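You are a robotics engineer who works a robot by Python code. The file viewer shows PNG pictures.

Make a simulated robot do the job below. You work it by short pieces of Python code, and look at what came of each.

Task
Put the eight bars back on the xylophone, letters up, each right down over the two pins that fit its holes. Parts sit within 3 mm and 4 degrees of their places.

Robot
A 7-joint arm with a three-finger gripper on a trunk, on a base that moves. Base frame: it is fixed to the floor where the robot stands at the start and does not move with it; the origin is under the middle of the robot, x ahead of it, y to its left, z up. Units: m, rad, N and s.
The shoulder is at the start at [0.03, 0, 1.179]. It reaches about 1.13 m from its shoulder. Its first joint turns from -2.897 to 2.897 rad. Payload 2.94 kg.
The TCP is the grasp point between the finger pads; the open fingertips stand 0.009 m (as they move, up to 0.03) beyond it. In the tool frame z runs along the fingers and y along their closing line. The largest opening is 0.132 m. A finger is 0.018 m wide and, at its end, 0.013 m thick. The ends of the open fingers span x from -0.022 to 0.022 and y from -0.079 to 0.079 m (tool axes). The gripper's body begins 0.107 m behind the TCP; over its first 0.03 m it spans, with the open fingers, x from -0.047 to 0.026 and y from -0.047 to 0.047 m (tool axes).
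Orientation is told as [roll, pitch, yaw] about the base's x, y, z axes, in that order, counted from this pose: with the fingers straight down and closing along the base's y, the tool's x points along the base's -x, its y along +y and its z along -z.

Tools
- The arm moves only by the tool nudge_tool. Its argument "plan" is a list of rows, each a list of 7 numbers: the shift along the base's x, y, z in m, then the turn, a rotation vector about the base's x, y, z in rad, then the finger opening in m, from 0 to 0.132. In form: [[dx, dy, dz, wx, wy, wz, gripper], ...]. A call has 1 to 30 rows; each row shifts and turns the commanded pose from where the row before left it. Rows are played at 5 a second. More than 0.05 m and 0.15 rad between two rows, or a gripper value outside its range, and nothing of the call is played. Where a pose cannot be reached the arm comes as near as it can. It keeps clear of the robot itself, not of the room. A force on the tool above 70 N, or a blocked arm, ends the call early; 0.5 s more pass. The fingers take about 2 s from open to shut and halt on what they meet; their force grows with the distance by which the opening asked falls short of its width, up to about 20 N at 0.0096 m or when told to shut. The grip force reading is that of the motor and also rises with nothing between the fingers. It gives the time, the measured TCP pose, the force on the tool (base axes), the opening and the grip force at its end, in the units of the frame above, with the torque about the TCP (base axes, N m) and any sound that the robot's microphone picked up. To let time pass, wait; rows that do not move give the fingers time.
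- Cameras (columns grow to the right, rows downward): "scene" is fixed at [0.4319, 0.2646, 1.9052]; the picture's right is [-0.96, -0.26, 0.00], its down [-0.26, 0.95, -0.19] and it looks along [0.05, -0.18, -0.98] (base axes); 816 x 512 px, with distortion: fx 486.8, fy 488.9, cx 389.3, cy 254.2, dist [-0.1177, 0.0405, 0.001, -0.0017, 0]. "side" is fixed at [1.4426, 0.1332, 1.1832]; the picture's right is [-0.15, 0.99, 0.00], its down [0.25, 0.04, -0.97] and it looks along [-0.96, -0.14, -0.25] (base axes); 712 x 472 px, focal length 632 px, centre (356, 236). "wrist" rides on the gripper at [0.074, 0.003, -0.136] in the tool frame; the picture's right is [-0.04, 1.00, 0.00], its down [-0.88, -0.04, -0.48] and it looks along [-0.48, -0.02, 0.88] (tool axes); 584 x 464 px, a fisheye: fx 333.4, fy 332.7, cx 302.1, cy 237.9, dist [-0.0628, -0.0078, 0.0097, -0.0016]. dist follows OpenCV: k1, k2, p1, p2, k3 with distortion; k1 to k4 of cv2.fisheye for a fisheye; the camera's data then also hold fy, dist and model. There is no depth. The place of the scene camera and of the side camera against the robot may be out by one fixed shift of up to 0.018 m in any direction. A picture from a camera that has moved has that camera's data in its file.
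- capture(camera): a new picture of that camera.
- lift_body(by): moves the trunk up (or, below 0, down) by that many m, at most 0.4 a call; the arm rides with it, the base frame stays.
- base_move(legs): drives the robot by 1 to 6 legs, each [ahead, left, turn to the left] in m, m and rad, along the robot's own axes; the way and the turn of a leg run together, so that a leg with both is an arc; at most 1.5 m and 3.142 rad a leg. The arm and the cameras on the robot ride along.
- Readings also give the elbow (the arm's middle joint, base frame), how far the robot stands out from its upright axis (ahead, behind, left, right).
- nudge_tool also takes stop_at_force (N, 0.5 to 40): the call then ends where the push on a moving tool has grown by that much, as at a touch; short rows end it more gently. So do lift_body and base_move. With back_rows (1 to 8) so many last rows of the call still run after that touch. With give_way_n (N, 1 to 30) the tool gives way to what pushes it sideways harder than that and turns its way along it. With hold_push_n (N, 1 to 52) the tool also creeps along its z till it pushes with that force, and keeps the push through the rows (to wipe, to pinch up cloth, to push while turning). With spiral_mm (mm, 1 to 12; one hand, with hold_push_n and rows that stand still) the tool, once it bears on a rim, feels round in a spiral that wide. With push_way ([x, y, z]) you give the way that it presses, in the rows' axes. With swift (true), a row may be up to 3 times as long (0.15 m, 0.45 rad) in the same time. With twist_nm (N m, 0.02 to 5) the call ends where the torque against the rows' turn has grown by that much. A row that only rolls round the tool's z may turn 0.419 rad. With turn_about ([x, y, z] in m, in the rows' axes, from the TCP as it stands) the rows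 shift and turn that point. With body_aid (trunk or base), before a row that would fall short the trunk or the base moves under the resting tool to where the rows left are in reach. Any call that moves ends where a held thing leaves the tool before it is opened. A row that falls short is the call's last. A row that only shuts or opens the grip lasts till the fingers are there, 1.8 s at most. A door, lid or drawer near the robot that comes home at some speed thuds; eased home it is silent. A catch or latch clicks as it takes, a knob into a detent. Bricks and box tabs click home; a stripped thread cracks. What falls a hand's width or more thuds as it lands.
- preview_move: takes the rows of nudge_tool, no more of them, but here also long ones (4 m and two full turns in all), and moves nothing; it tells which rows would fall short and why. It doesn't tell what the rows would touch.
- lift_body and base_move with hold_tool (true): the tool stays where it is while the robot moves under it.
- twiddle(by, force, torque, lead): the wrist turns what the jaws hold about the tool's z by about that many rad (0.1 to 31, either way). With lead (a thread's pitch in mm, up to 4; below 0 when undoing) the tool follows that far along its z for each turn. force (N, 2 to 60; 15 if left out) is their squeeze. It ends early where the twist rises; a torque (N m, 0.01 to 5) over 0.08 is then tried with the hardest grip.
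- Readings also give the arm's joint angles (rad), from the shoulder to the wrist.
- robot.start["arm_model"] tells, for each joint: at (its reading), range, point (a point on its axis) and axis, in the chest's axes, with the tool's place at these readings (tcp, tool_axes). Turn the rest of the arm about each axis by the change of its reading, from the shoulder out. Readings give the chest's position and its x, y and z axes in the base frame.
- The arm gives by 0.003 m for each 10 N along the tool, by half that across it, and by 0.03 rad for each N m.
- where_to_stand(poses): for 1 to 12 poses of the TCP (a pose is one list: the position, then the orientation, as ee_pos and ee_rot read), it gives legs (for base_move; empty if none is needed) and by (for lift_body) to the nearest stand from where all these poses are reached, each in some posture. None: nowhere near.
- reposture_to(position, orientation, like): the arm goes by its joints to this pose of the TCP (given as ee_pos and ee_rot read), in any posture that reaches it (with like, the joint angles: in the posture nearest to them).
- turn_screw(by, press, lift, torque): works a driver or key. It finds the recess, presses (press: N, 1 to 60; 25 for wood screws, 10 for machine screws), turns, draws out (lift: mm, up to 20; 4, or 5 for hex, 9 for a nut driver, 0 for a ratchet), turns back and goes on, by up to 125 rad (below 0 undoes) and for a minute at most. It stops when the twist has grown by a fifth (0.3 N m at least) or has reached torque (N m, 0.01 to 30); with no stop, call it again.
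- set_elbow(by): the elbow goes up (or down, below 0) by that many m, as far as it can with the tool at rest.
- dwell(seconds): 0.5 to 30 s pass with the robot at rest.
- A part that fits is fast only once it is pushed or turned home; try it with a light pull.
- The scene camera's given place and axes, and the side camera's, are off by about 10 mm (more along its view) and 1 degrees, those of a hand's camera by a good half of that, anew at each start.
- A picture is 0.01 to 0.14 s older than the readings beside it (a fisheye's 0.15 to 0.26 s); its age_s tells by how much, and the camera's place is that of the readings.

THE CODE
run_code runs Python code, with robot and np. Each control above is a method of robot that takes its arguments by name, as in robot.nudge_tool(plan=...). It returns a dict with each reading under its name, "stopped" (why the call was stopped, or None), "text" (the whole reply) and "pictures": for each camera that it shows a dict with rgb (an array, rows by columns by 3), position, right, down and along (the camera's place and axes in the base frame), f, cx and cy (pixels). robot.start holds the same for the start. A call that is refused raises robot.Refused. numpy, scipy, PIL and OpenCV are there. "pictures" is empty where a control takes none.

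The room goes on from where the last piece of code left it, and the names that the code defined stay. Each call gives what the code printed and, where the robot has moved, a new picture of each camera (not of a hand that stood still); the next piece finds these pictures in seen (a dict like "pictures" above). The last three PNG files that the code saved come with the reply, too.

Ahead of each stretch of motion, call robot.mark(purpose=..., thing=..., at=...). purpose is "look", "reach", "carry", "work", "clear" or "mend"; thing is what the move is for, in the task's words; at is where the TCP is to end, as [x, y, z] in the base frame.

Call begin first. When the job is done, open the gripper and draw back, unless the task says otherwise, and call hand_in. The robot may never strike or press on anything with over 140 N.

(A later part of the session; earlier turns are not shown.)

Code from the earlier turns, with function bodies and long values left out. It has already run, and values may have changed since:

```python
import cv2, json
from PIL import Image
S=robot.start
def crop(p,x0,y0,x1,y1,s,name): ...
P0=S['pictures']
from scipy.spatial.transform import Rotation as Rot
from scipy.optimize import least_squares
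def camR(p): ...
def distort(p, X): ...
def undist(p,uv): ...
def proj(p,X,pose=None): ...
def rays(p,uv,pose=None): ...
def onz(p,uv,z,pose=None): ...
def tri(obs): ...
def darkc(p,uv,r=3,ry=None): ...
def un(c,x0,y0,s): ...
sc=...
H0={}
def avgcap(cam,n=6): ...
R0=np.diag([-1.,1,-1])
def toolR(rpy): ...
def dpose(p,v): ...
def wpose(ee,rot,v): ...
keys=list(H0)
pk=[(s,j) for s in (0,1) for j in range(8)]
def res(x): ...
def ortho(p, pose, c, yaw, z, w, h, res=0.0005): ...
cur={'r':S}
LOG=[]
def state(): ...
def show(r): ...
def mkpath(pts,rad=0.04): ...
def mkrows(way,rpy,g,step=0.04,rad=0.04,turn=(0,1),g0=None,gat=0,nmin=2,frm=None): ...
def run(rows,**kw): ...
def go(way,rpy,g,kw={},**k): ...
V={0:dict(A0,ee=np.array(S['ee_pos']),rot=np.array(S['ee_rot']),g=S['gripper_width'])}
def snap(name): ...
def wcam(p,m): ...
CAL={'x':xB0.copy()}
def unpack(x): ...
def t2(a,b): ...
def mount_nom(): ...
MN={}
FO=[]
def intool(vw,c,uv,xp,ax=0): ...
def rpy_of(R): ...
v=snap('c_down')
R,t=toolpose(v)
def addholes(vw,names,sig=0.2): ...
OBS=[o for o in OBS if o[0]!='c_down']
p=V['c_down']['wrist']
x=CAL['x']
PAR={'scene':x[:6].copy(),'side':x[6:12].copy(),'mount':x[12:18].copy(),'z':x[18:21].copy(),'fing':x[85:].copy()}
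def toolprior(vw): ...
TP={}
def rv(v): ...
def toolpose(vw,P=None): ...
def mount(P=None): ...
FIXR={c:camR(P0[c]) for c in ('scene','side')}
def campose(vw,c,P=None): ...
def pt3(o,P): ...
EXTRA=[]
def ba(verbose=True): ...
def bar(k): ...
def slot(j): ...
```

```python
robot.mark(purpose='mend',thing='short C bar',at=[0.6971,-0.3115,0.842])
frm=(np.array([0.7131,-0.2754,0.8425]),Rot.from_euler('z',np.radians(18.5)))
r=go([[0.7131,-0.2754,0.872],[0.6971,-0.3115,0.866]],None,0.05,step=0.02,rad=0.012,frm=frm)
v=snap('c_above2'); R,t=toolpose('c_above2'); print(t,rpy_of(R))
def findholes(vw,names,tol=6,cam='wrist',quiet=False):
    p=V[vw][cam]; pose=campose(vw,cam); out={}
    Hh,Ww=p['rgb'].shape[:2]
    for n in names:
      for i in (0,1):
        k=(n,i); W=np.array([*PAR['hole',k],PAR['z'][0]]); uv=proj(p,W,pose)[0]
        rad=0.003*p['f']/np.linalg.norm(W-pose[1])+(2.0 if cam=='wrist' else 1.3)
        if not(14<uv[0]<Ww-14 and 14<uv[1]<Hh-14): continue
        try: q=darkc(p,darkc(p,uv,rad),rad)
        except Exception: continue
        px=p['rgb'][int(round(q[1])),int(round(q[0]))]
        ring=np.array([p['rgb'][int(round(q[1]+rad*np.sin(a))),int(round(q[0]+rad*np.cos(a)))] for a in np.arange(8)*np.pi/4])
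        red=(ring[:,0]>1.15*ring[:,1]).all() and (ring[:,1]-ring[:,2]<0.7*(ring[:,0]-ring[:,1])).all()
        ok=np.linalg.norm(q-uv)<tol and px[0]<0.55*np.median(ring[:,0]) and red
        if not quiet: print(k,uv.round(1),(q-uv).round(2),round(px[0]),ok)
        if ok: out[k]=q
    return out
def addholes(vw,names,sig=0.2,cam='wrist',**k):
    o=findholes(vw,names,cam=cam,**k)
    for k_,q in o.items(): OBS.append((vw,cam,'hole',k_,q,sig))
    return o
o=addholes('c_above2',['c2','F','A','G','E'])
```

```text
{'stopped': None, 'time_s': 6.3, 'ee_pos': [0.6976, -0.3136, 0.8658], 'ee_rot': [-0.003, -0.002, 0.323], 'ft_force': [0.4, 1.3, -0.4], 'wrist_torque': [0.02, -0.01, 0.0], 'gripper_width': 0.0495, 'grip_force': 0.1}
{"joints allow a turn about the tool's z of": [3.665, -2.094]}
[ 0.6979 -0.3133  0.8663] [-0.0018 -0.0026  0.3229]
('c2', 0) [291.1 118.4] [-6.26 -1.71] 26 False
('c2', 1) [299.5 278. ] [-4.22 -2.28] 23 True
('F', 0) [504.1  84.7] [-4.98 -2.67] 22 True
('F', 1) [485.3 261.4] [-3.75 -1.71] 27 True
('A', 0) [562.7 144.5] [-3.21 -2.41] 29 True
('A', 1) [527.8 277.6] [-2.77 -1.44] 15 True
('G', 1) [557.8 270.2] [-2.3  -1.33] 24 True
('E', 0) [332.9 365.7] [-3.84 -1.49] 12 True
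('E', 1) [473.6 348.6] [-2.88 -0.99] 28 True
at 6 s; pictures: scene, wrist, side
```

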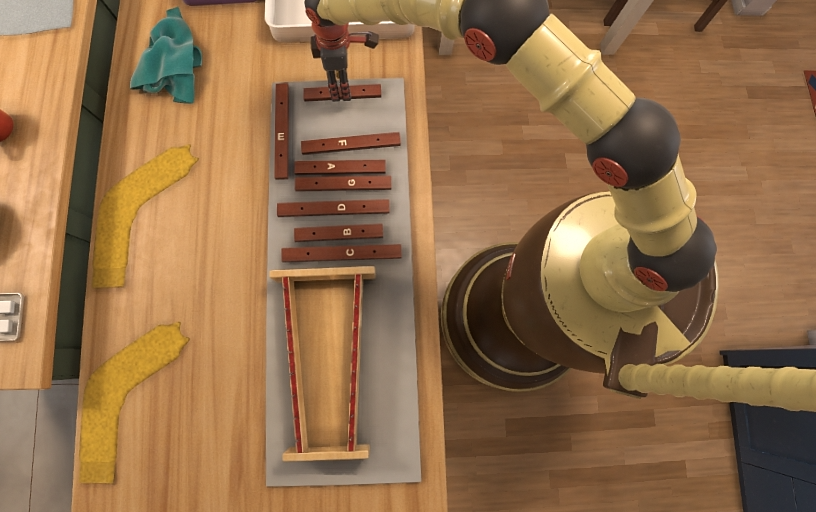

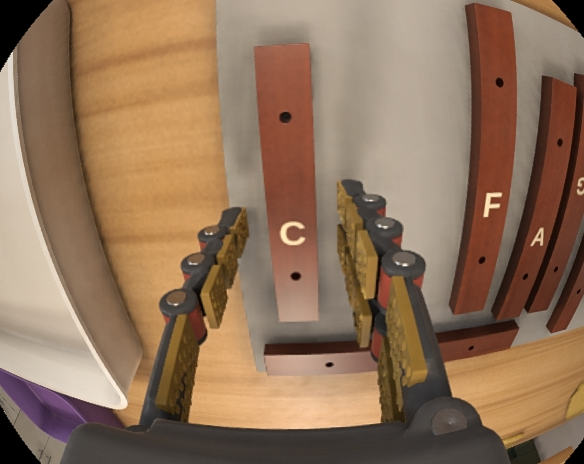

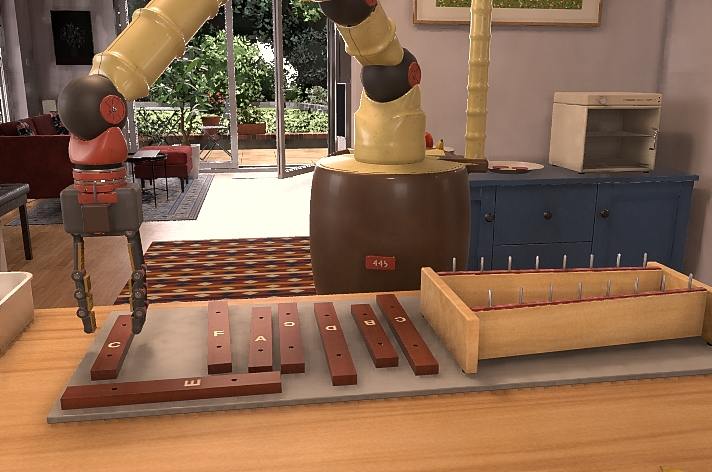

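```python
OBS.append(('c_above2','wrist','hole',('c2',0),darkc(v['wrist'],(285,117),9),0.2))
o=addholes('c_above2',['c2'],cam='scene')
import inspect
SIG={'r':0.002,'t':0.0013}
def ba(verbose=True,only=None):
    grp={}
    for o in OBS:
        if only is None or (o[0],o[1]) in only['groups']: grp.setdefault((o[0],o[1]),[]).append(o)
    for vw,c in grp:
        if c=='wrist': PAR.setdefault(('view',vw),np.zeros(6))
    ks=list(PAR) if only is None else only['pars']; ix=np.cumsum([0]+[len(PAR[k]) for k in ks])
    def unp(x): return {**PAR,**{k:x[ix[i]:ix[i+1]] for i,k in enumerate(ks)}}
    def res(x,det=False):
        P=unp(x); r=[]; D={}
        for (vw,c),os in grp.items():
            e=proj(V[vw][c],np.array([pt3(o,P) for o in os]),campose(vw,c,P))-np.array([o[4] for o in os]); D[vw,c]=e
            r.append((e/np.array([o[5] for o in os])[:,None]).ravel())
        f=P['fing']; E=[]
        if only is None:
            for vw,c,sgn,kk,fs,uv in FO:
                R,t=toolpose(vw,P); W=t+R@np.array([fs*(f[0]+(f[1] if sgn>0 else 0)),sgn*f[2+kk],f[5+kk]])
                e=proj(V[vw][c],W,campose(vw,c,P))[0]-uv; E.append(e); r.append(e/(0.4 if c=='side' else 0.8))
            D['fingers']=np.array(E)
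            for fn in EXTRA: e=fn(P); D[fn.__name__]=e; r.append(np.ravel(e))
        if det: return D
        for c in ('scene','side'): r+=[P[c][:3]/0.012,P[c][3:]/0.012]
        r+=[P['mount'][:3]/0.006,P['mount'][3:]/0.0035,[(f[0]-0.01)/0.001,(f[1]-0.013)/0.0005]]
        for k in ks:
            if k[0]=='view': r+=[P[k][:3]/SIG['r'],P[k][3:]/SIG['t']]
        return np.concatenate(r)
    sol=least_squares(res,np.concatenate([PAR[k] for k in ks]),x_scale=1e-3,max_nfev=8 if only is None else 30)
    PAR.update({k:q.copy() for k,q in unp(sol.x).items()})
    if verbose:
        print(sol.cost,len(sol.fun))
        for k in ks:
            if k[0] not in('hole','pin','free'): print(k,PAR[k].round(4))
        print({k:float(np.sqrt((e**2).mean()).round(2)) for k,e in res(sol.x,True).items()})
    return res(sol.x,True)
D=ba()
for k in ['c','c2','F','A','G','E']: c_,y_,l_=bar(k); print(k,c_,np.degrees(y_),l_)
print(toolpose('c_above2')[1],rpy_of(toolpose('c_above2')[0]))
for n,w in V.items(): print(n,camR(w['wrist']).T@(w['ee']-w['wrist']['position']),Rot.from_matrix(toolR(w['rot']).T@camR(w['wrist'])@MN['R'].T).as_rotvec())
crop(v['side'],55,220,165,345,8,'a.png')
```

```text
('c2', 0) [363.2  89.5] [0.07 0.1 ] 44 True
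('c2', 1) [320.2  91.6] [0.14 0.26] 33 True
35.23572886167437 316
scene [-0.0121 -0.0023  0.0012 -0.0116 -0.0048 -0.0077]
side [ 0.0014  0.0036 -0.0017  0.0101  0.0005 -0.0089]
mount [-0.0047  0.0041  0.0042  0.0046 -0.0033 -0.0034]
z [0.8215 0.9091 0.8855]
fing [ 0.0095  0.0128  0.0374  0.038   0.0387 -0.0012 -0.0271 -0.053 ]
('view', 0) [-0.001  -0.0001  0.0008 -0.0006 -0.0003 -0.0003]
('view', 'c_above') [-0.0014 -0.0009 -0.0003  0.0012 -0.0015 -0.001 ]
('view', 'c_down') [ 0.0024  0.0002 -0.0001 -0.0006 -0.0006  0.0006]
('view', 'c_above2') [-0.0003 -0.0001 -0.0005 -0.      0.0025  0.0008]
{(0, 'scene'): 0.15, (0, 'side'): 0.23, (0, 'wrist'): 0.05, ('c_above', 'wrist'): 0.04, ('c_down', 'wrist'): 0.11, ('c_down', 'side'): 0.23, ('c_above2', 'wrist'): 0.04, ('c_above2', 'scene'): 0.06, 'fingers': 0.22}
c [ 0.7145 -0.2769] 18.190980052755467 0.10553209532169727
c2 [ 0.6971 -0.3123] 18.403317482862153 0.10569438813899891
F [ 0.6385 -0.1877] 20.916372162404123 0.13056205087707767
A [ 0.6458 -0.1224] 16.337566095321623 0.11792756636528018
G [ 0.6268 -0.0856] 16.318457785515665 0.12417981124233494
E [ 0.8104 -0.1776] 108.07652329850565 0.13693658789524787
[ 0.6979 -0.3109  0.8671] [-0.002  -0.0026  0.3223]
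0 [ 0.0005 -0.0001  0.1547] [-0.0014 -0.0014  0.0001]
c_above [-0.001   0.0004  0.1559] [-0.0002  0.0009  0.0011]
c_down [-0.0009 -0.0007  0.1571] [ 0.0017  0.0005 -0.0012]
c_above2 [-0.0008 -0.0012  0.1564] [-0.0025 -0.0013  0.0003]
at 6 s; pictures: a.png
```

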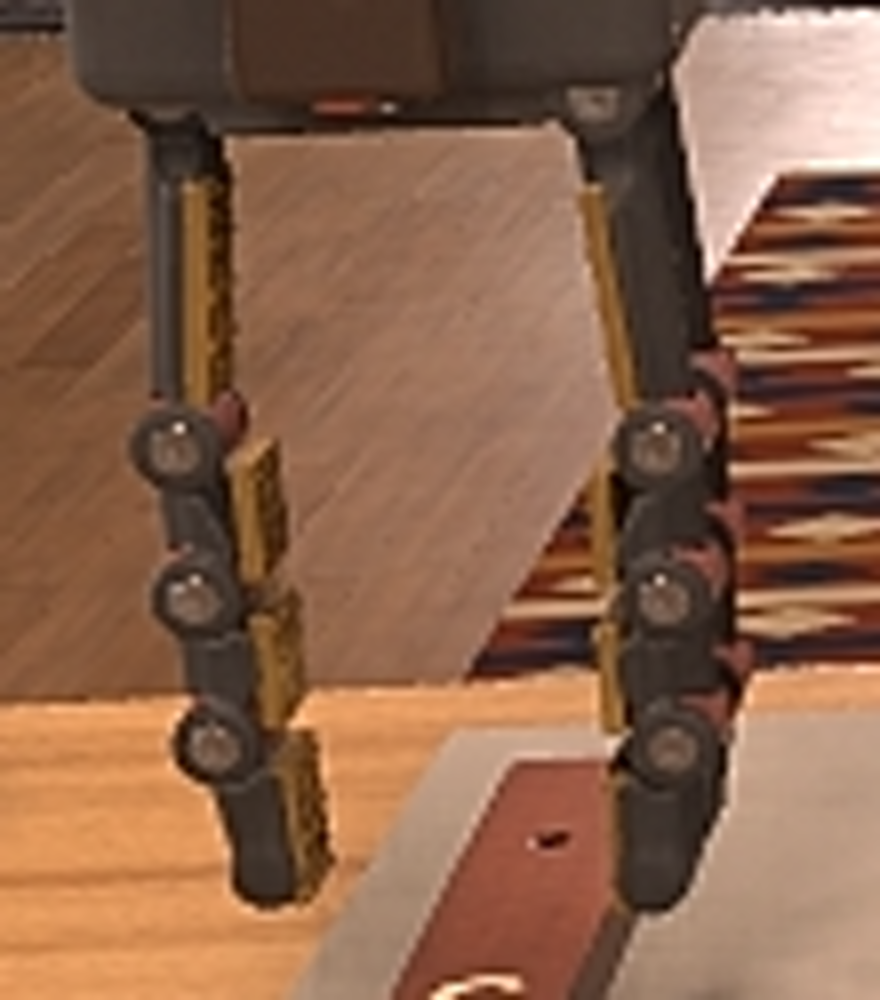

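```python
for vw,org,L in [('c_above',(70,190),[('thumb tip',(243,927),-.009),('thumb pad end',(290,920),-.009),('f tip',(640,933),-.022),('f pad end',(600,922),-.022)]),
  ('c_down',(70,280),[('thumb tip',(318,559),-.009),('thumb pad end',(358,551),-.009),('f tip',(667,576),-.022),('f pad end',(626,572),-.022)]),
  ('c_above2',(55,220),[('thumb tip',(268,909),-.009),('thumb pad end',(311,903),-.009),('f tip',(650,912),-.022),('f pad end',(612,905),-.022)])]:
    R,t=toolpose(vw)
    for n,uv,xp in L: q=intool(vw,'side',un(uv,*org,8),xp); print(vw,n,q,t+R@q)
for sgn,kk,uv in [(-1,0,(212,742)),(-1,1,(192,598)),(-1,2,(172,446)),(1,0,(670,745)),(1,1,(662,598)),(1,2,(654,446))]: FO.append(('c_above2','side',sgn,kk,-1,un(uv,55,220,8)))
def cmdpose():
    p=np.array(S['ee_pos']); R=Rot.identity()
    for rows,_ in LOG:
        for q in rows: p=p+q[:3]; R=Rot.from_rotvec(q[3:6])*R
    return p,R
p_,R_=cmdpose(); print(p_,R_.as_euler('xyz'))
D=ba()
```

```text
c_above thumb tip [-0.009  -0.0322  0.0286] [ 0.7361 -0.3083  0.8851]
c_above thumb pad end [-0.009  -0.0249  0.0278] [ 0.7338 -0.3014  0.8859]
c_above f tip [-0.022   0.0316  0.0288] [ 0.7286 -0.2436  0.8851]
c_above f pad end [-0.022   0.0256  0.0266] [ 0.7305 -0.2493  0.8873]
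c_down thumb tip [-0.009  -0.0291  0.0307] [ 0.7311 -0.3045  0.8215]
c_down thumb pad end [-0.009  -0.0227  0.0297] [ 0.729  -0.2984  0.8224]
c_down f tip [-0.022   0.0283  0.0316] [ 0.7252 -0.2459  0.8197]
c_down f pad end [-0.022   0.0219  0.0304] [ 0.7272 -0.252   0.821 ]
c_above2 thumb tip [-0.009  -0.035   0.0306] [ 0.7176 -0.3412  0.8366]
c_above2 thumb pad end [-0.009 -0.028  0.03 ] [ 0.7154 -0.3346  0.8372]
c_above2 f tip [-0.022   0.0289  0.0302] [ 0.7097 -0.2765  0.8369]
c_above2 f pad end [-0.022   0.0229  0.0285] [ 0.7116 -0.2822  0.8386]
[ 0.6977 -0.3126  0.8661] [-0.004  -0.002   0.3235]
73.81299923826768 328
scene [-0.0118 -0.0029  0.0034 -0.0159 -0.0064 -0.0081]
side [ 0.002   0.0044 -0.0012  0.0065 -0.0003 -0.0101]
mount [-0.004   0.0042  0.0016  0.0046 -0.0055 -0.0047]
z [0.8213 0.9088 0.8852]
fing [ 0.0122  0.0131  0.0373  0.0379  0.0386 -0.0018 -0.0274 -0.0534]
('view', 0) [-0.0009 -0.0008  0.     -0.0005 -0.001  -0.0005]
('view', 'c_above') [-0.0039 -0.0037 -0.0019  0.0007 -0.0008 -0.0006]
('view', 'c_down') [ 0.0024  0.001   0.0001 -0.0005 -0.0004  0.0007]
('view', 'c_above2') [0.0024 0.0026 0.0008 0.0005 0.0023 0.0007]
{(0, 'scene'): 0.17, (0, 'side'): 0.24, (0, 'wrist'): 0.06, ('c_above', 'wrist'): 0.12, ('c_down', 'wrist'): 0.18, ('c_down', 'side'): 0.3, ('c_above2', 'wrist'): 0.14, ('c_above2', 'scene'): 0.14, 'fingers': 0.45}
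at 6 s; pictures: none, as the robot has not moved
```

```python
import time
for i in range(3):
    w=robot.capture(camera='wrist')['pictures']['wrist']; s_=robot.capture(camera='side')['pictures']['side']
    print(w['age_s'],w['position'],w['along'],darkc(w,(285,117),9),darkc(V['c_above2']['wrist'],(285,117),9))
    g1=cv2.cvtColor(s_['rgb'],cv2.COLOR_RGB2GRAY).astype(np.float32); g0=V['c_above2']['side']['rgb'].astype(np.float32)@np.array([.299,.587,.114],np.float32)
    print(s_['age_s'],np.abs(g1-g0)[260:335,65:155].mean(),np.abs(g1-g0)[300:400,200:400].mean())
    time.sleep(0.4)
for n in V: print(n,[darkc(V[n]['side'],H0[k]['side'],4,2.4).round(2) for k in [('E',0),('F',0),('C',1)]],darkc(V[n]['scene'],H0['F',0]['scene'],2.6))
a=np.hstack([V['c_above']['wrist']['rgb'][160:330,150:440],V['c_above2']['wrist']['rgb'][160:330,150:440]])
crop(a,0,0,580,170,2.5,'a.png')
crop(s_,55,220,165,345,8,'b.png')
```

```text
0.205 [ 0.6263 -0.333   1.0037] [ 0.4607  0.1309 -0.8778] [284.8805 116.6832] [284.8704 116.6793]
0.059 0.8075552 0.8045129
0.205 [ 0.6263 -0.333   1.0037] [ 0.4607  0.1309 -0.8778] [284.8759 116.6759] [284.8704 116.6793]
0.059 0.80799073 0.79859746
0.205 [ 0.6263 -0.333   1.0037] [ 0.4607  0.1309 -0.8778] [284.8726 116.6727] [284.8704 116.6793]
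0.059 0.8205543 0.8027033
0 [array([114.02, 388.47]), array([217.61, 312.  ]), array([415.12, 345.06])] [377.5652 139.1759]
c_above [array([114.03, 388.48]), array([217.61, 312.  ]), array([414.97, 345.01])] [377.5617 139.1553]
c_down [array([114.04, 388.48]), array([217.6, 312. ]), array([414.98, 345.03])] [377.5701 139.1439]
c_above2 [array([114.02, 388.48]), array([217.61, 312.  ]), array([415.04, 345.01])] [377.5508 139.1529]
at 6 s; pictures: a.png, b.png
```

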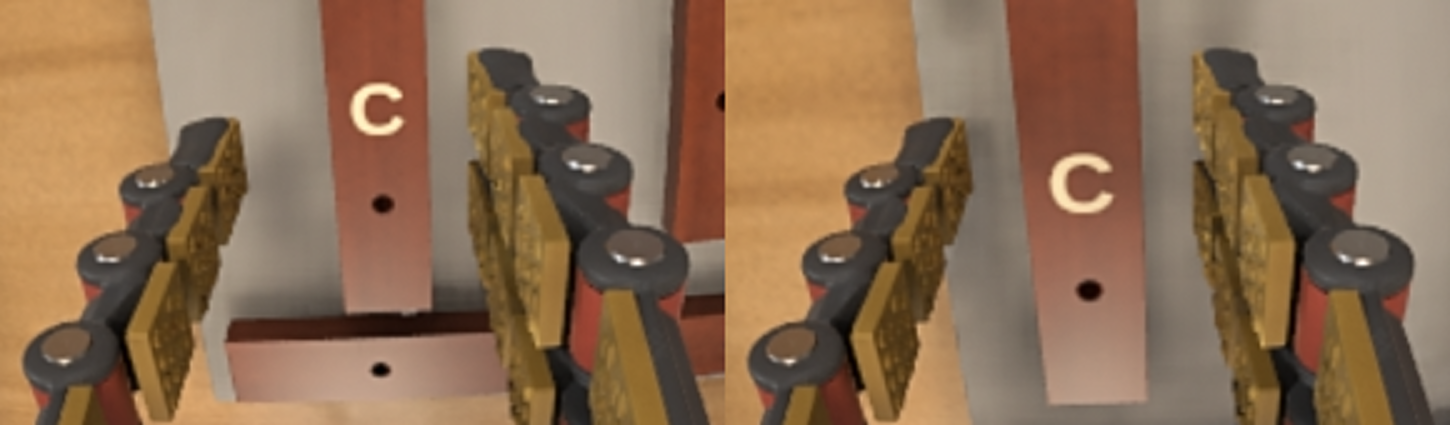

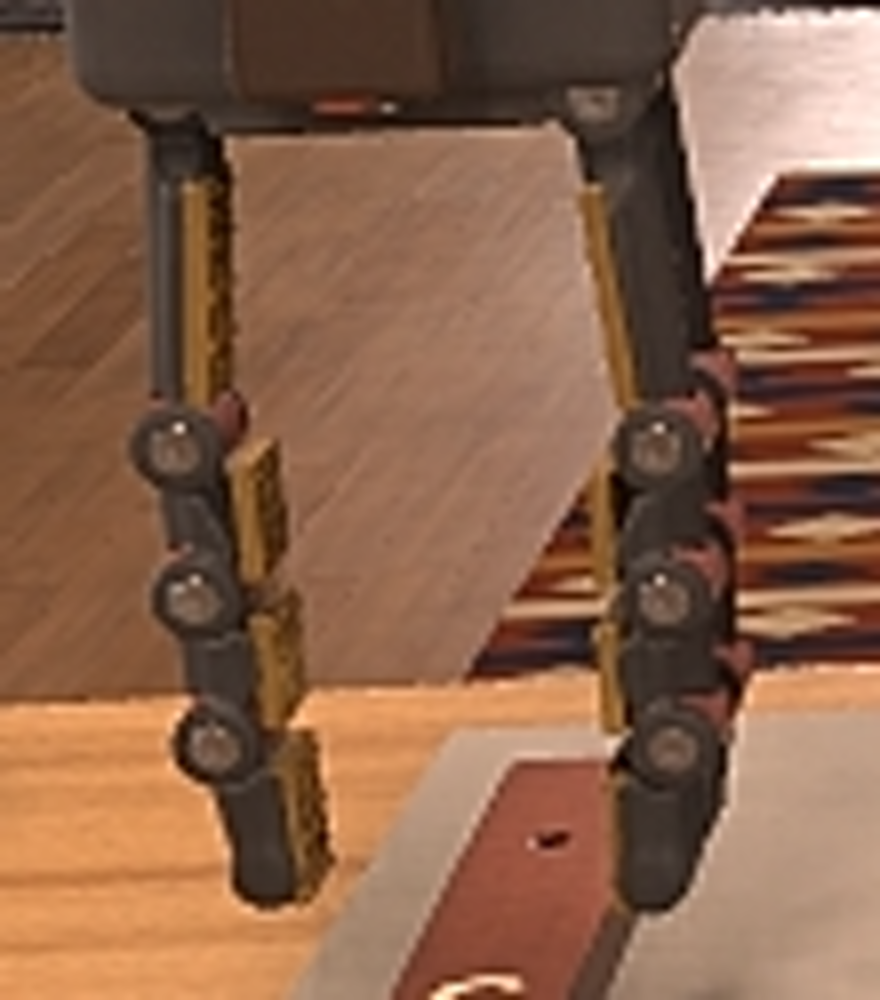

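```python
FO=[f for f in FO if f[0]!='c_above2']
LOOSE={'c_down','c_above2'}
def ba(verbose=True,only=None):
    grp={}
    for o in OBS:
        if only is None or (o[0],o[1]) in only['groups']: grp.setdefault((o[0],o[1]),[]).append(o)
    for vw,c in grp:
        if c=='wrist': PAR.setdefault(('view',vw),np.zeros(6))
    ks=list(PAR) if only is None else only['pars']; ix=np.cumsum([0]+[len(PAR[k]) for k in ks])
    def unp(x): return {**PAR,**{k:x[ix[i]:ix[i+1]] for i,k in enumerate(ks)}}
    def res(x,det=False):
        P=unp(x); r=[]; D={}
        for (vw,c),os in grp.items():
            e=proj(V[vw][c],np.array([pt3(o,P) for o in os]),campose(vw,c,P))-np.array([o[4] for o in os]); D[vw,c]=e
            r.append((e/np.array([o[5] for o in os])[:,None]).ravel())
        f=P['fing']; E=[]
        if only is None:
            for vw,c,sgn,kk,fs,uv in FO:
                R,t=toolpose(vw,P); W=t+R@np.array([fs*(f[0]+(f[1] if sgn>0 else 0)),sgn*f[2+kk],f[5+kk]])
                e=proj(V[vw][c],W,campose(vw,c,P))[0]-uv; E.append(e); r.append(e/(0.4 if c=='side' else 0.8))
            D['fingers']=np.array(E)
            for fn in EXTRA: e=fn(P); D[fn.__name__]=e; r.append(np.ravel(e))
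        if det: return D
        for c in ('scene','side'): r+=[P[c][:3]/0.012,P[c][3:]/0.012]
        r+=[P['mount'][:3]/0.006,P['mount'][3:]/0.0035,[(f[0]-0.01)/0.001,(f[1]-0.013)/0.0005]]
        for k in ks:
            if k[0]=='view': m=6 if k[1] in LOOSE else 1; r+=[P[k][:3]/SIG['r']/m,P[k][3:]/SIG['t']/m]
        return np.concatenate(r)
    sol=least_squares(res,np.concatenate([PAR[k] for k in ks]),x_scale=1e-3,max_nfev=8 if only is None else 30)
    PAR.update({k:q.copy() for k,q in unp(sol.x).items()})
    if verbose:
        print(sol.cost,len(sol.fun))
        for k in ks:
            if k[0] not in('hole','pin','free'): print(k,PAR[k].round(4))
        print({k:float(np.sqrt((e**2).mean()).round(2)) for k,e in res(sol.x,True).items()})
    return res(sol.x,True)
SIG.update(r=0.0012,t=0.0006)
CMD={}; CMD['p'],CMD['R']=cmdpose()
def state(): return CMD['p'].copy(),CMD['R']
def run(rows,**kw):
    r=robot.nudge_tool(plan=rows,**kw); cur['r']=r; LOG.append((rows,{k:v for k,v in r.items() if k!='pictures'})); show(r)
    for q in rows: CMD['p']=CMD['p']+q[:3]; CMD['R']=Rot.from_rotvec(q[3:6])*CMD['R']
    if r['stopped']: print(r['text'])
    print('cmd',CMD['p'],CMD['R'].as_euler('xyz'))
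    return r
def show(r):
    print({k:r[k] for k in ('stopped','time_s','ee_pos','ee_rot','ft_force','wrist_torque','gripper_width','grip_force') if k in r})
    ex={k:v for k,v in r.items() if k not in S and k!='pictures' and not k.startswith('joints allow')}
    if ex: print(ex)
def still(g,n=2): return [[0,0,0,0,0,0,g]]*n
def go(way,rpy,g,kw={},hold=2,**k): return run(mkrows(way,rpy,g,**k)+still(g,hold),**kw)
robot.mark(purpose='reach',thing='short C bar',at=[0.6971,-0.3123,0.8415])
rows=mkrows([[0.6971,-0.3121,0.8415]],[0,0,np.radians(18.4)],0.05,step=0.012)+still(0.0,1)
r=run(rows)
v=snap('c_grip'); R,t=toolpose('c_grip'); print(t,rpy_of(R))
o=addholes('c_grip',['F','A','G','E']); findholes('c_grip',['c2'])
crop(v['side'],55,270,165,395,8,'a.png')
crop(v['wrist'],190,60,410,330,4,'b.png')
```

```text
{'stopped': None, 'time_s': 8.6, 'ee_pos': [0.697, -0.3129, 0.8442], 'ee_rot': [0.003, 0.004, 0.324], 'ft_force': [0.0, 0.3, 1.6], 'wrist_torque': [-0.03, 0.16, 0.02], 'gripper_width': 0.0301, 'grip_force': 20.0}
cmd [ 0.6971 -0.3121  0.8415] [0.     0.     0.3211]
[ 0.6968 -0.3129  0.8421] [0.0034 0.0036 0.3235]
('F', 0) [522.1  89.8] [1.85 2.13] 16 True
('F', 1) [496.5 280.6] [1.42 1.9 ] 26 True
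('A', 1) [538.7 294.9] [1.05 1.69] 18 True
('G', 1) [569.  285.7] [1.05 1.53] 15 True
('E', 0) [332.6 388.5] [1.41 1.66] 2 True
('E', 1) [480.  367.6] [1.16 1.21] 26 True
('c2', 0) [285.8 127.2] [-0.99  2.24] 30 True
('c2', 1) [297.2 301.6] [-0.66  2.31] 8 True
at 9 s; pictures: scene, wrist, side, a.png, b.png
```

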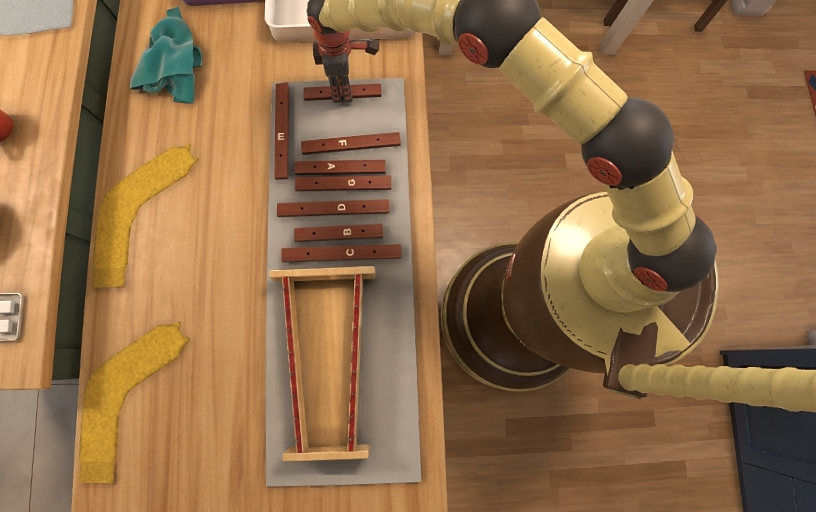

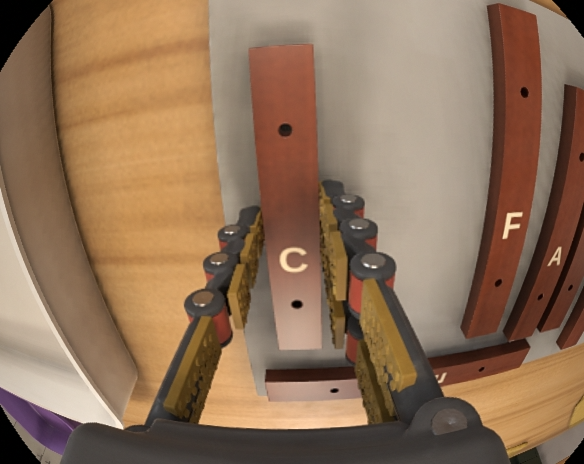

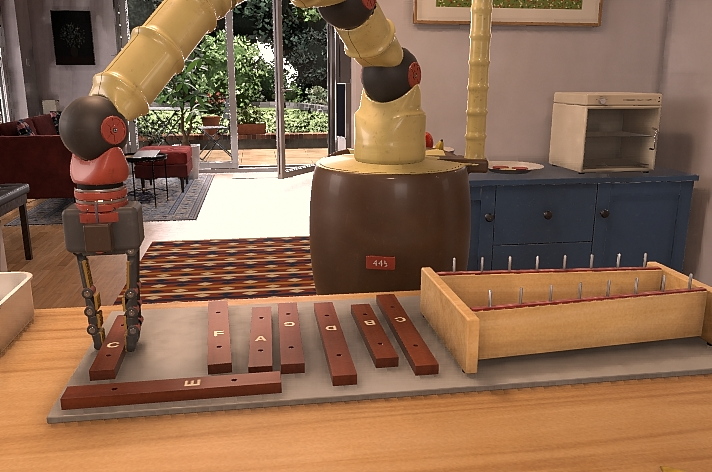

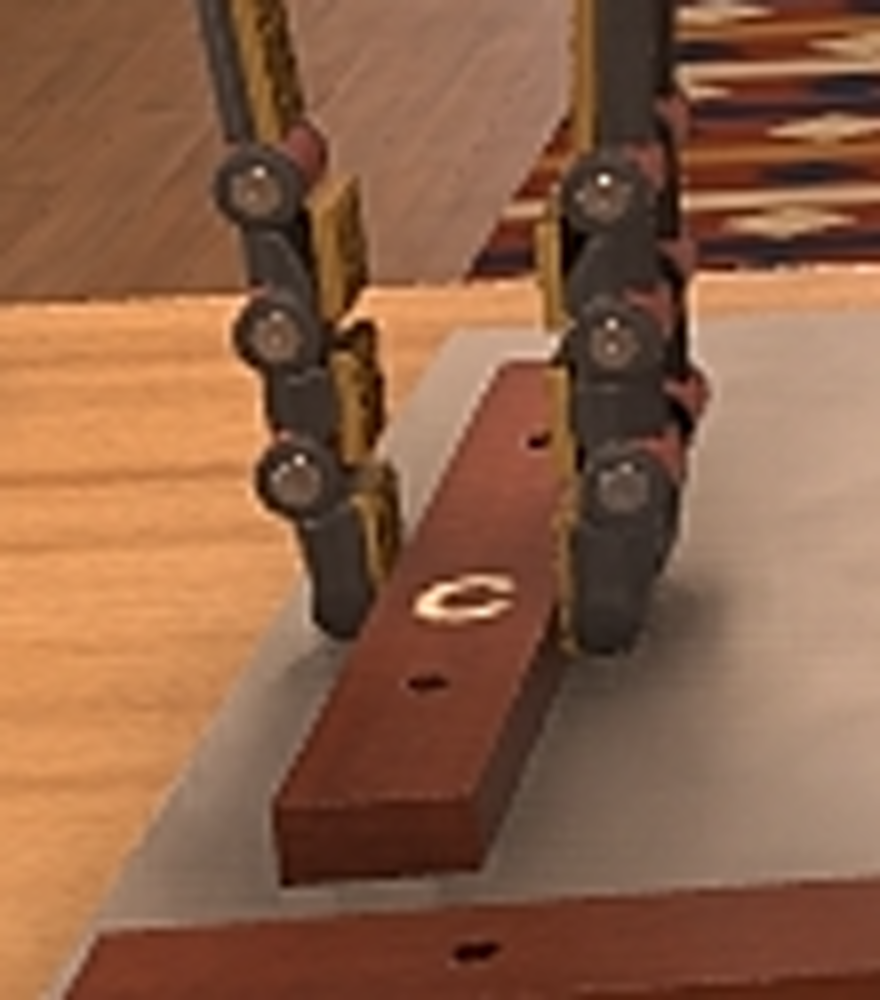

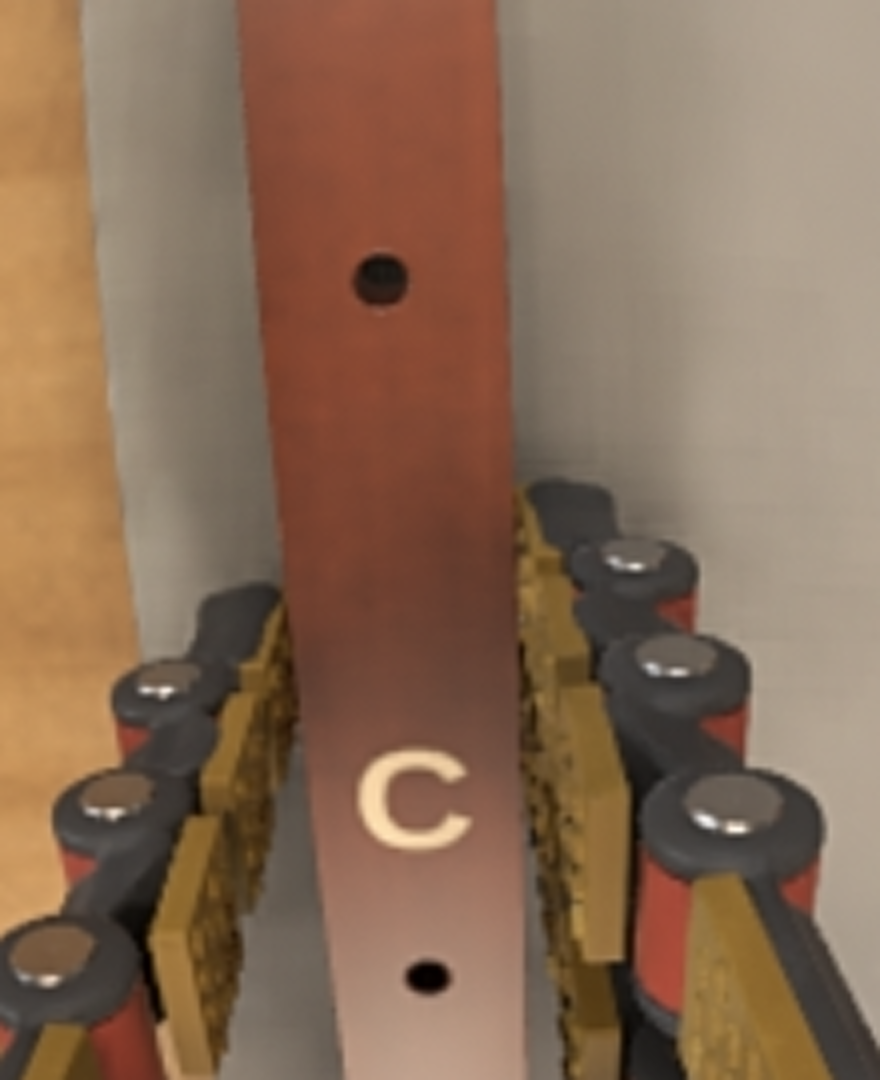

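```python
c7,y7,_=slot(7); YAW=np.mean([slot(j)[1] for j in range(8)]); print(c7,np.degrees(YAW))
robot.mark(purpose='carry',thing='short C bar',at=[*c7,0.919])
p0=CMD['p']; c45=(slot(4)[0]+slot(5)[0])/2
r=go([[p0[0],p0[1],0.93],[*slot(0)[0]+[0.02,-0.1],1.0],[*c45,0.985]],[0,0,YAW],0.0,step=0.045,rad=[0.06,0.1])
v=snap('c_way'); R,t=toolpose('c_way'); print(t,rpy_of(R))
crop(v['wrist'],0,0,584,464,2.5,'a.png')
```

```text
[0.4949 0.4561] 17.720940546186313
{'stopped': None, 'time_s': 13.7, 'ee_pos': [0.5273, 0.3547, 0.985], 'ee_rot': [0.003, 0.002, 0.314], 'ft_force': [-0.2, 0.1, -0.4], 'wrist_torque': [0.01, 0.01, -0.01], 'gripper_width': 0.0301, 'grip_force': 19.8}
{'mean force': [-0.11, 0.03, -0.54]}
cmd [0.528  0.3534 0.985 ] [0.     0.     0.3093]
[0.5279 0.3554 0.9855] [0.0025 0.0021 0.3146]
at 14 s; pictures: scene, wrist, side, a.png
```

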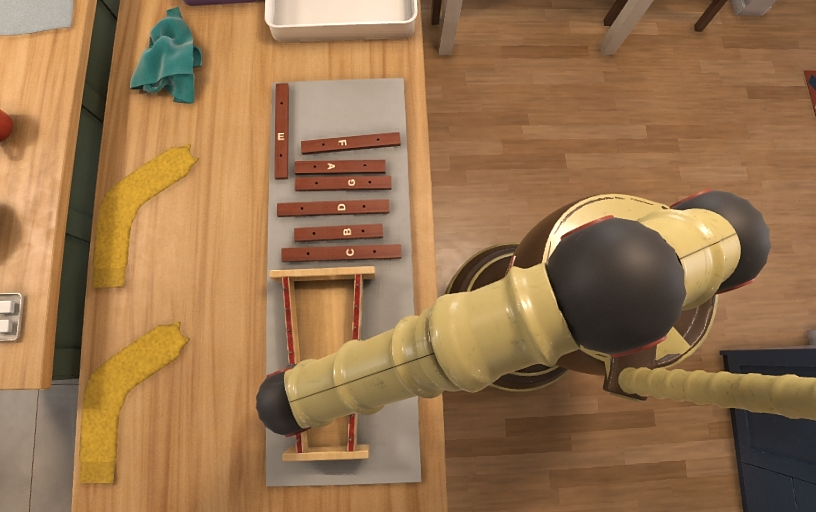

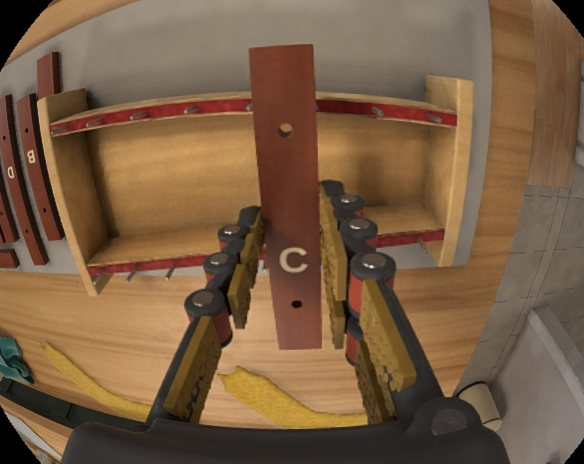

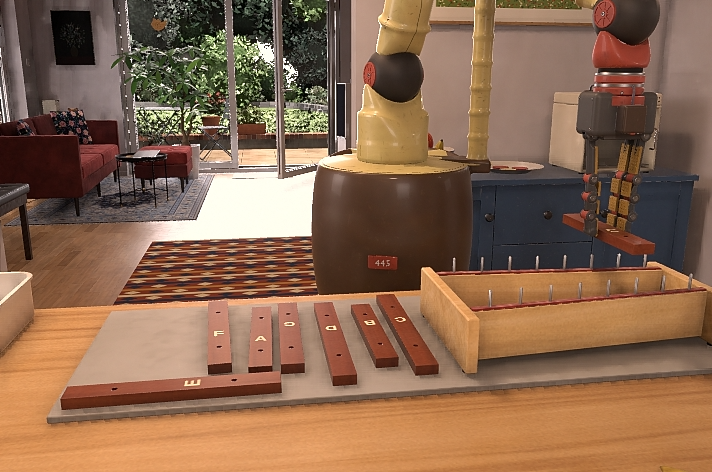

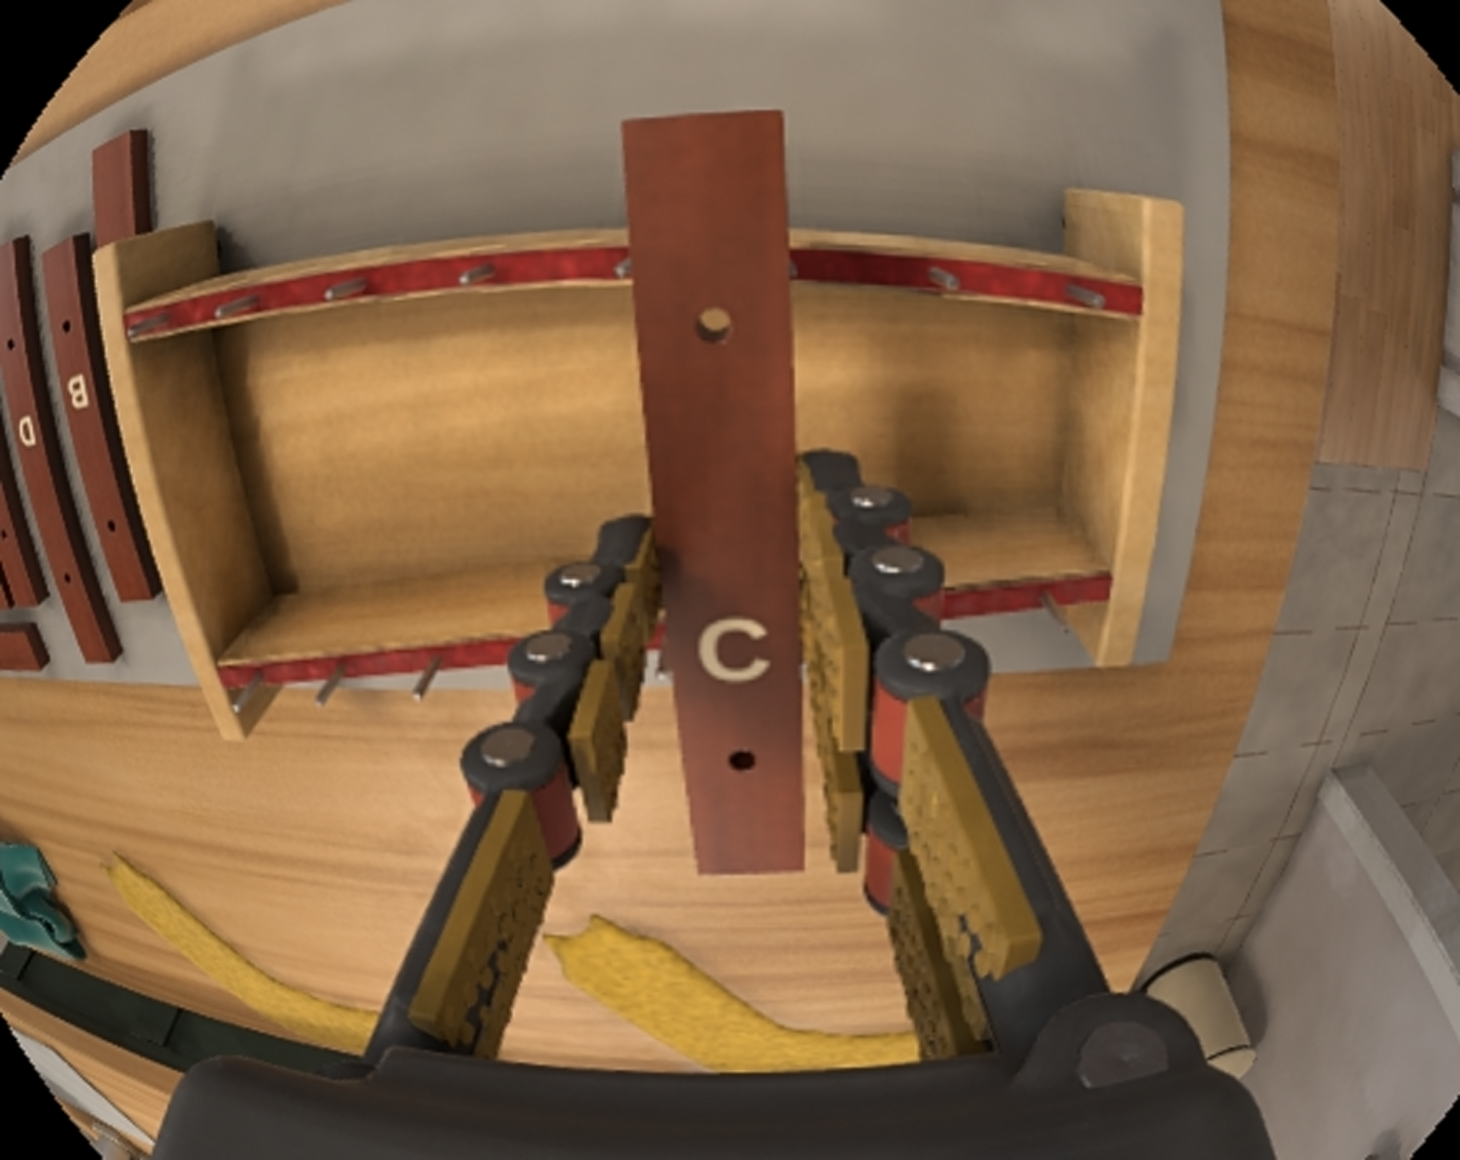

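```python
o=addholes('c_way',['B','D'],tol=8)
RP=0.0021
def capsule(p,pose,xy,zt,zf,rp=None):
    rp=rp or RP
    a=np.linspace(0,2*np.pi,24,endpoint=False); pts=[np.c_[xy[0]+rp*np.cos(a),xy[1]+rp*np.sin(a),np.full(24,zf)]]
    for e in np.linspace(0,np.pi/2,6): pts.append(np.c_[xy[0]+rp*np.cos(e)*np.cos(a),xy[1]+rp*np.cos(e)*np.sin(a),np.full(24,zt-rp+rp*np.sin(e))])
    return cv2.convexHull(proj(p,np.vstack(pts),pose).astype(np.float32))[:,0]
ORG={}
def sheet(vw,pins,name,cam='wrist',half=16,s=10,cols=4,draw=True):
    p=V[vw][cam]; pose=campose(vw,cam); T=[]; zb,zt,zf=PAR['z']
    im=cv2.copyMakeBorder(np.clip(p['rgb'],0,255).astype(np.uint8),50,50,50,50,0)
    for n,k in enumerate(pins):
        xy=PAR['pin',k]; c=np.round(proj(p,[*xy,(zt+zf)/2],pose)[0]).astype(int); x0,y0=c-half
        t=cv2.resize(im[y0+50:y0+50+2*half,x0+50:x0+50+2*half],None,fx=s,fy=s,interpolation=cv2.INTER_CUBIC)
        ORG[vw,cam,k]=(x0-(n%cols)*2*half,y0-(n//cols)*2*half,s)
        if draw:
            h=(capsule(p,pose,xy,zt,zf)-[x0,y0]+.5)*s-.5; cv2.polylines(t,[np.round(h).astype(np.int32)],True,(0,255,0),1)
        cv2.putText(t,str(k),(4,16),0,0.5,(255,255,255),1); T.append(t)
    while len(T)%cols: T.append(np.zeros_like(T[0]))
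    Image.fromarray(np.vstack([np.hstack(T[i:i+cols]) for i in range(0,len(T),cols)])).save(name)
vis=[(0,0),(0,1),(0,2),(0,3),(0,4),(0,6),(0,7),(1,0),(1,1),(1,2),(1,4),(1,7)]
D=ba()
sheet('c_way',vis,'a.png',draw=False); sheet('c_way',vis,'b.png')
crop(v['side'],545,160,712,310,7,'c.png')
```

```text
('B', 0) [ 26.9 127.9] [-0.81  2.2 ] 17 True
('B', 1) [ 44.7 208.3] [-0.55  1.57] 23 True
('D', 1) [ 26.7 229.1] [-0.18  1.66] 43 True
36.148406776752424 346
scene [-0.0126 -0.0018  0.0011 -0.0103 -0.0051 -0.0099]
side [ 0.0014  0.0035 -0.0016  0.0074  0.0002 -0.0084]
mount [-0.0046  0.0032  0.0039  0.0047 -0.0031 -0.0034]
z [0.8231 0.9104 0.8869]
fing [ 0.0096  0.0128  0.0373  0.0379  0.0386 -0.0017 -0.0275 -0.0534]
('view', 0) [ 0.0003 -0.0003  0.001   0.0002  0.0005 -0.    ]
('view', 'c_above') [-0.0004 -0.0008 -0.0002  0.001  -0.0004 -0.0002]
('view', 'c_down') [ 0.0051  0.0002  0.0002 -0.0008  0.0004  0.0014]
('view', 'c_above2') [ 0.0009 -0.0002 -0.0004 -0.0001  0.0037  0.0018]
('view', 'c_grip') [-0.0002  0.0004 -0.0004 -0.0009 -0.0002  0.0001]
('view', 'c_way') [-0.0001  0.0001 -0.0005 -0.0003 -0.      0.    ]
{(0, 'scene'): 0.15, (0, 'side'): 0.23, (0, 'wrist'): 0.05, ('c_above', 'wrist'): 0.05, ('c_down', 'wrist'): 0.07, ('c_down', 'side'): 0.24, ('c_above2', 'wrist'): 0.04, ('c_above2', 'scene'): 0.05, ('c_grip', 'wrist'): 0.07, ('c_way', 'wrist'): 0.04, 'fingers': 0.23}
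at 14 s; pictures: a.png, b.png, c.png
```

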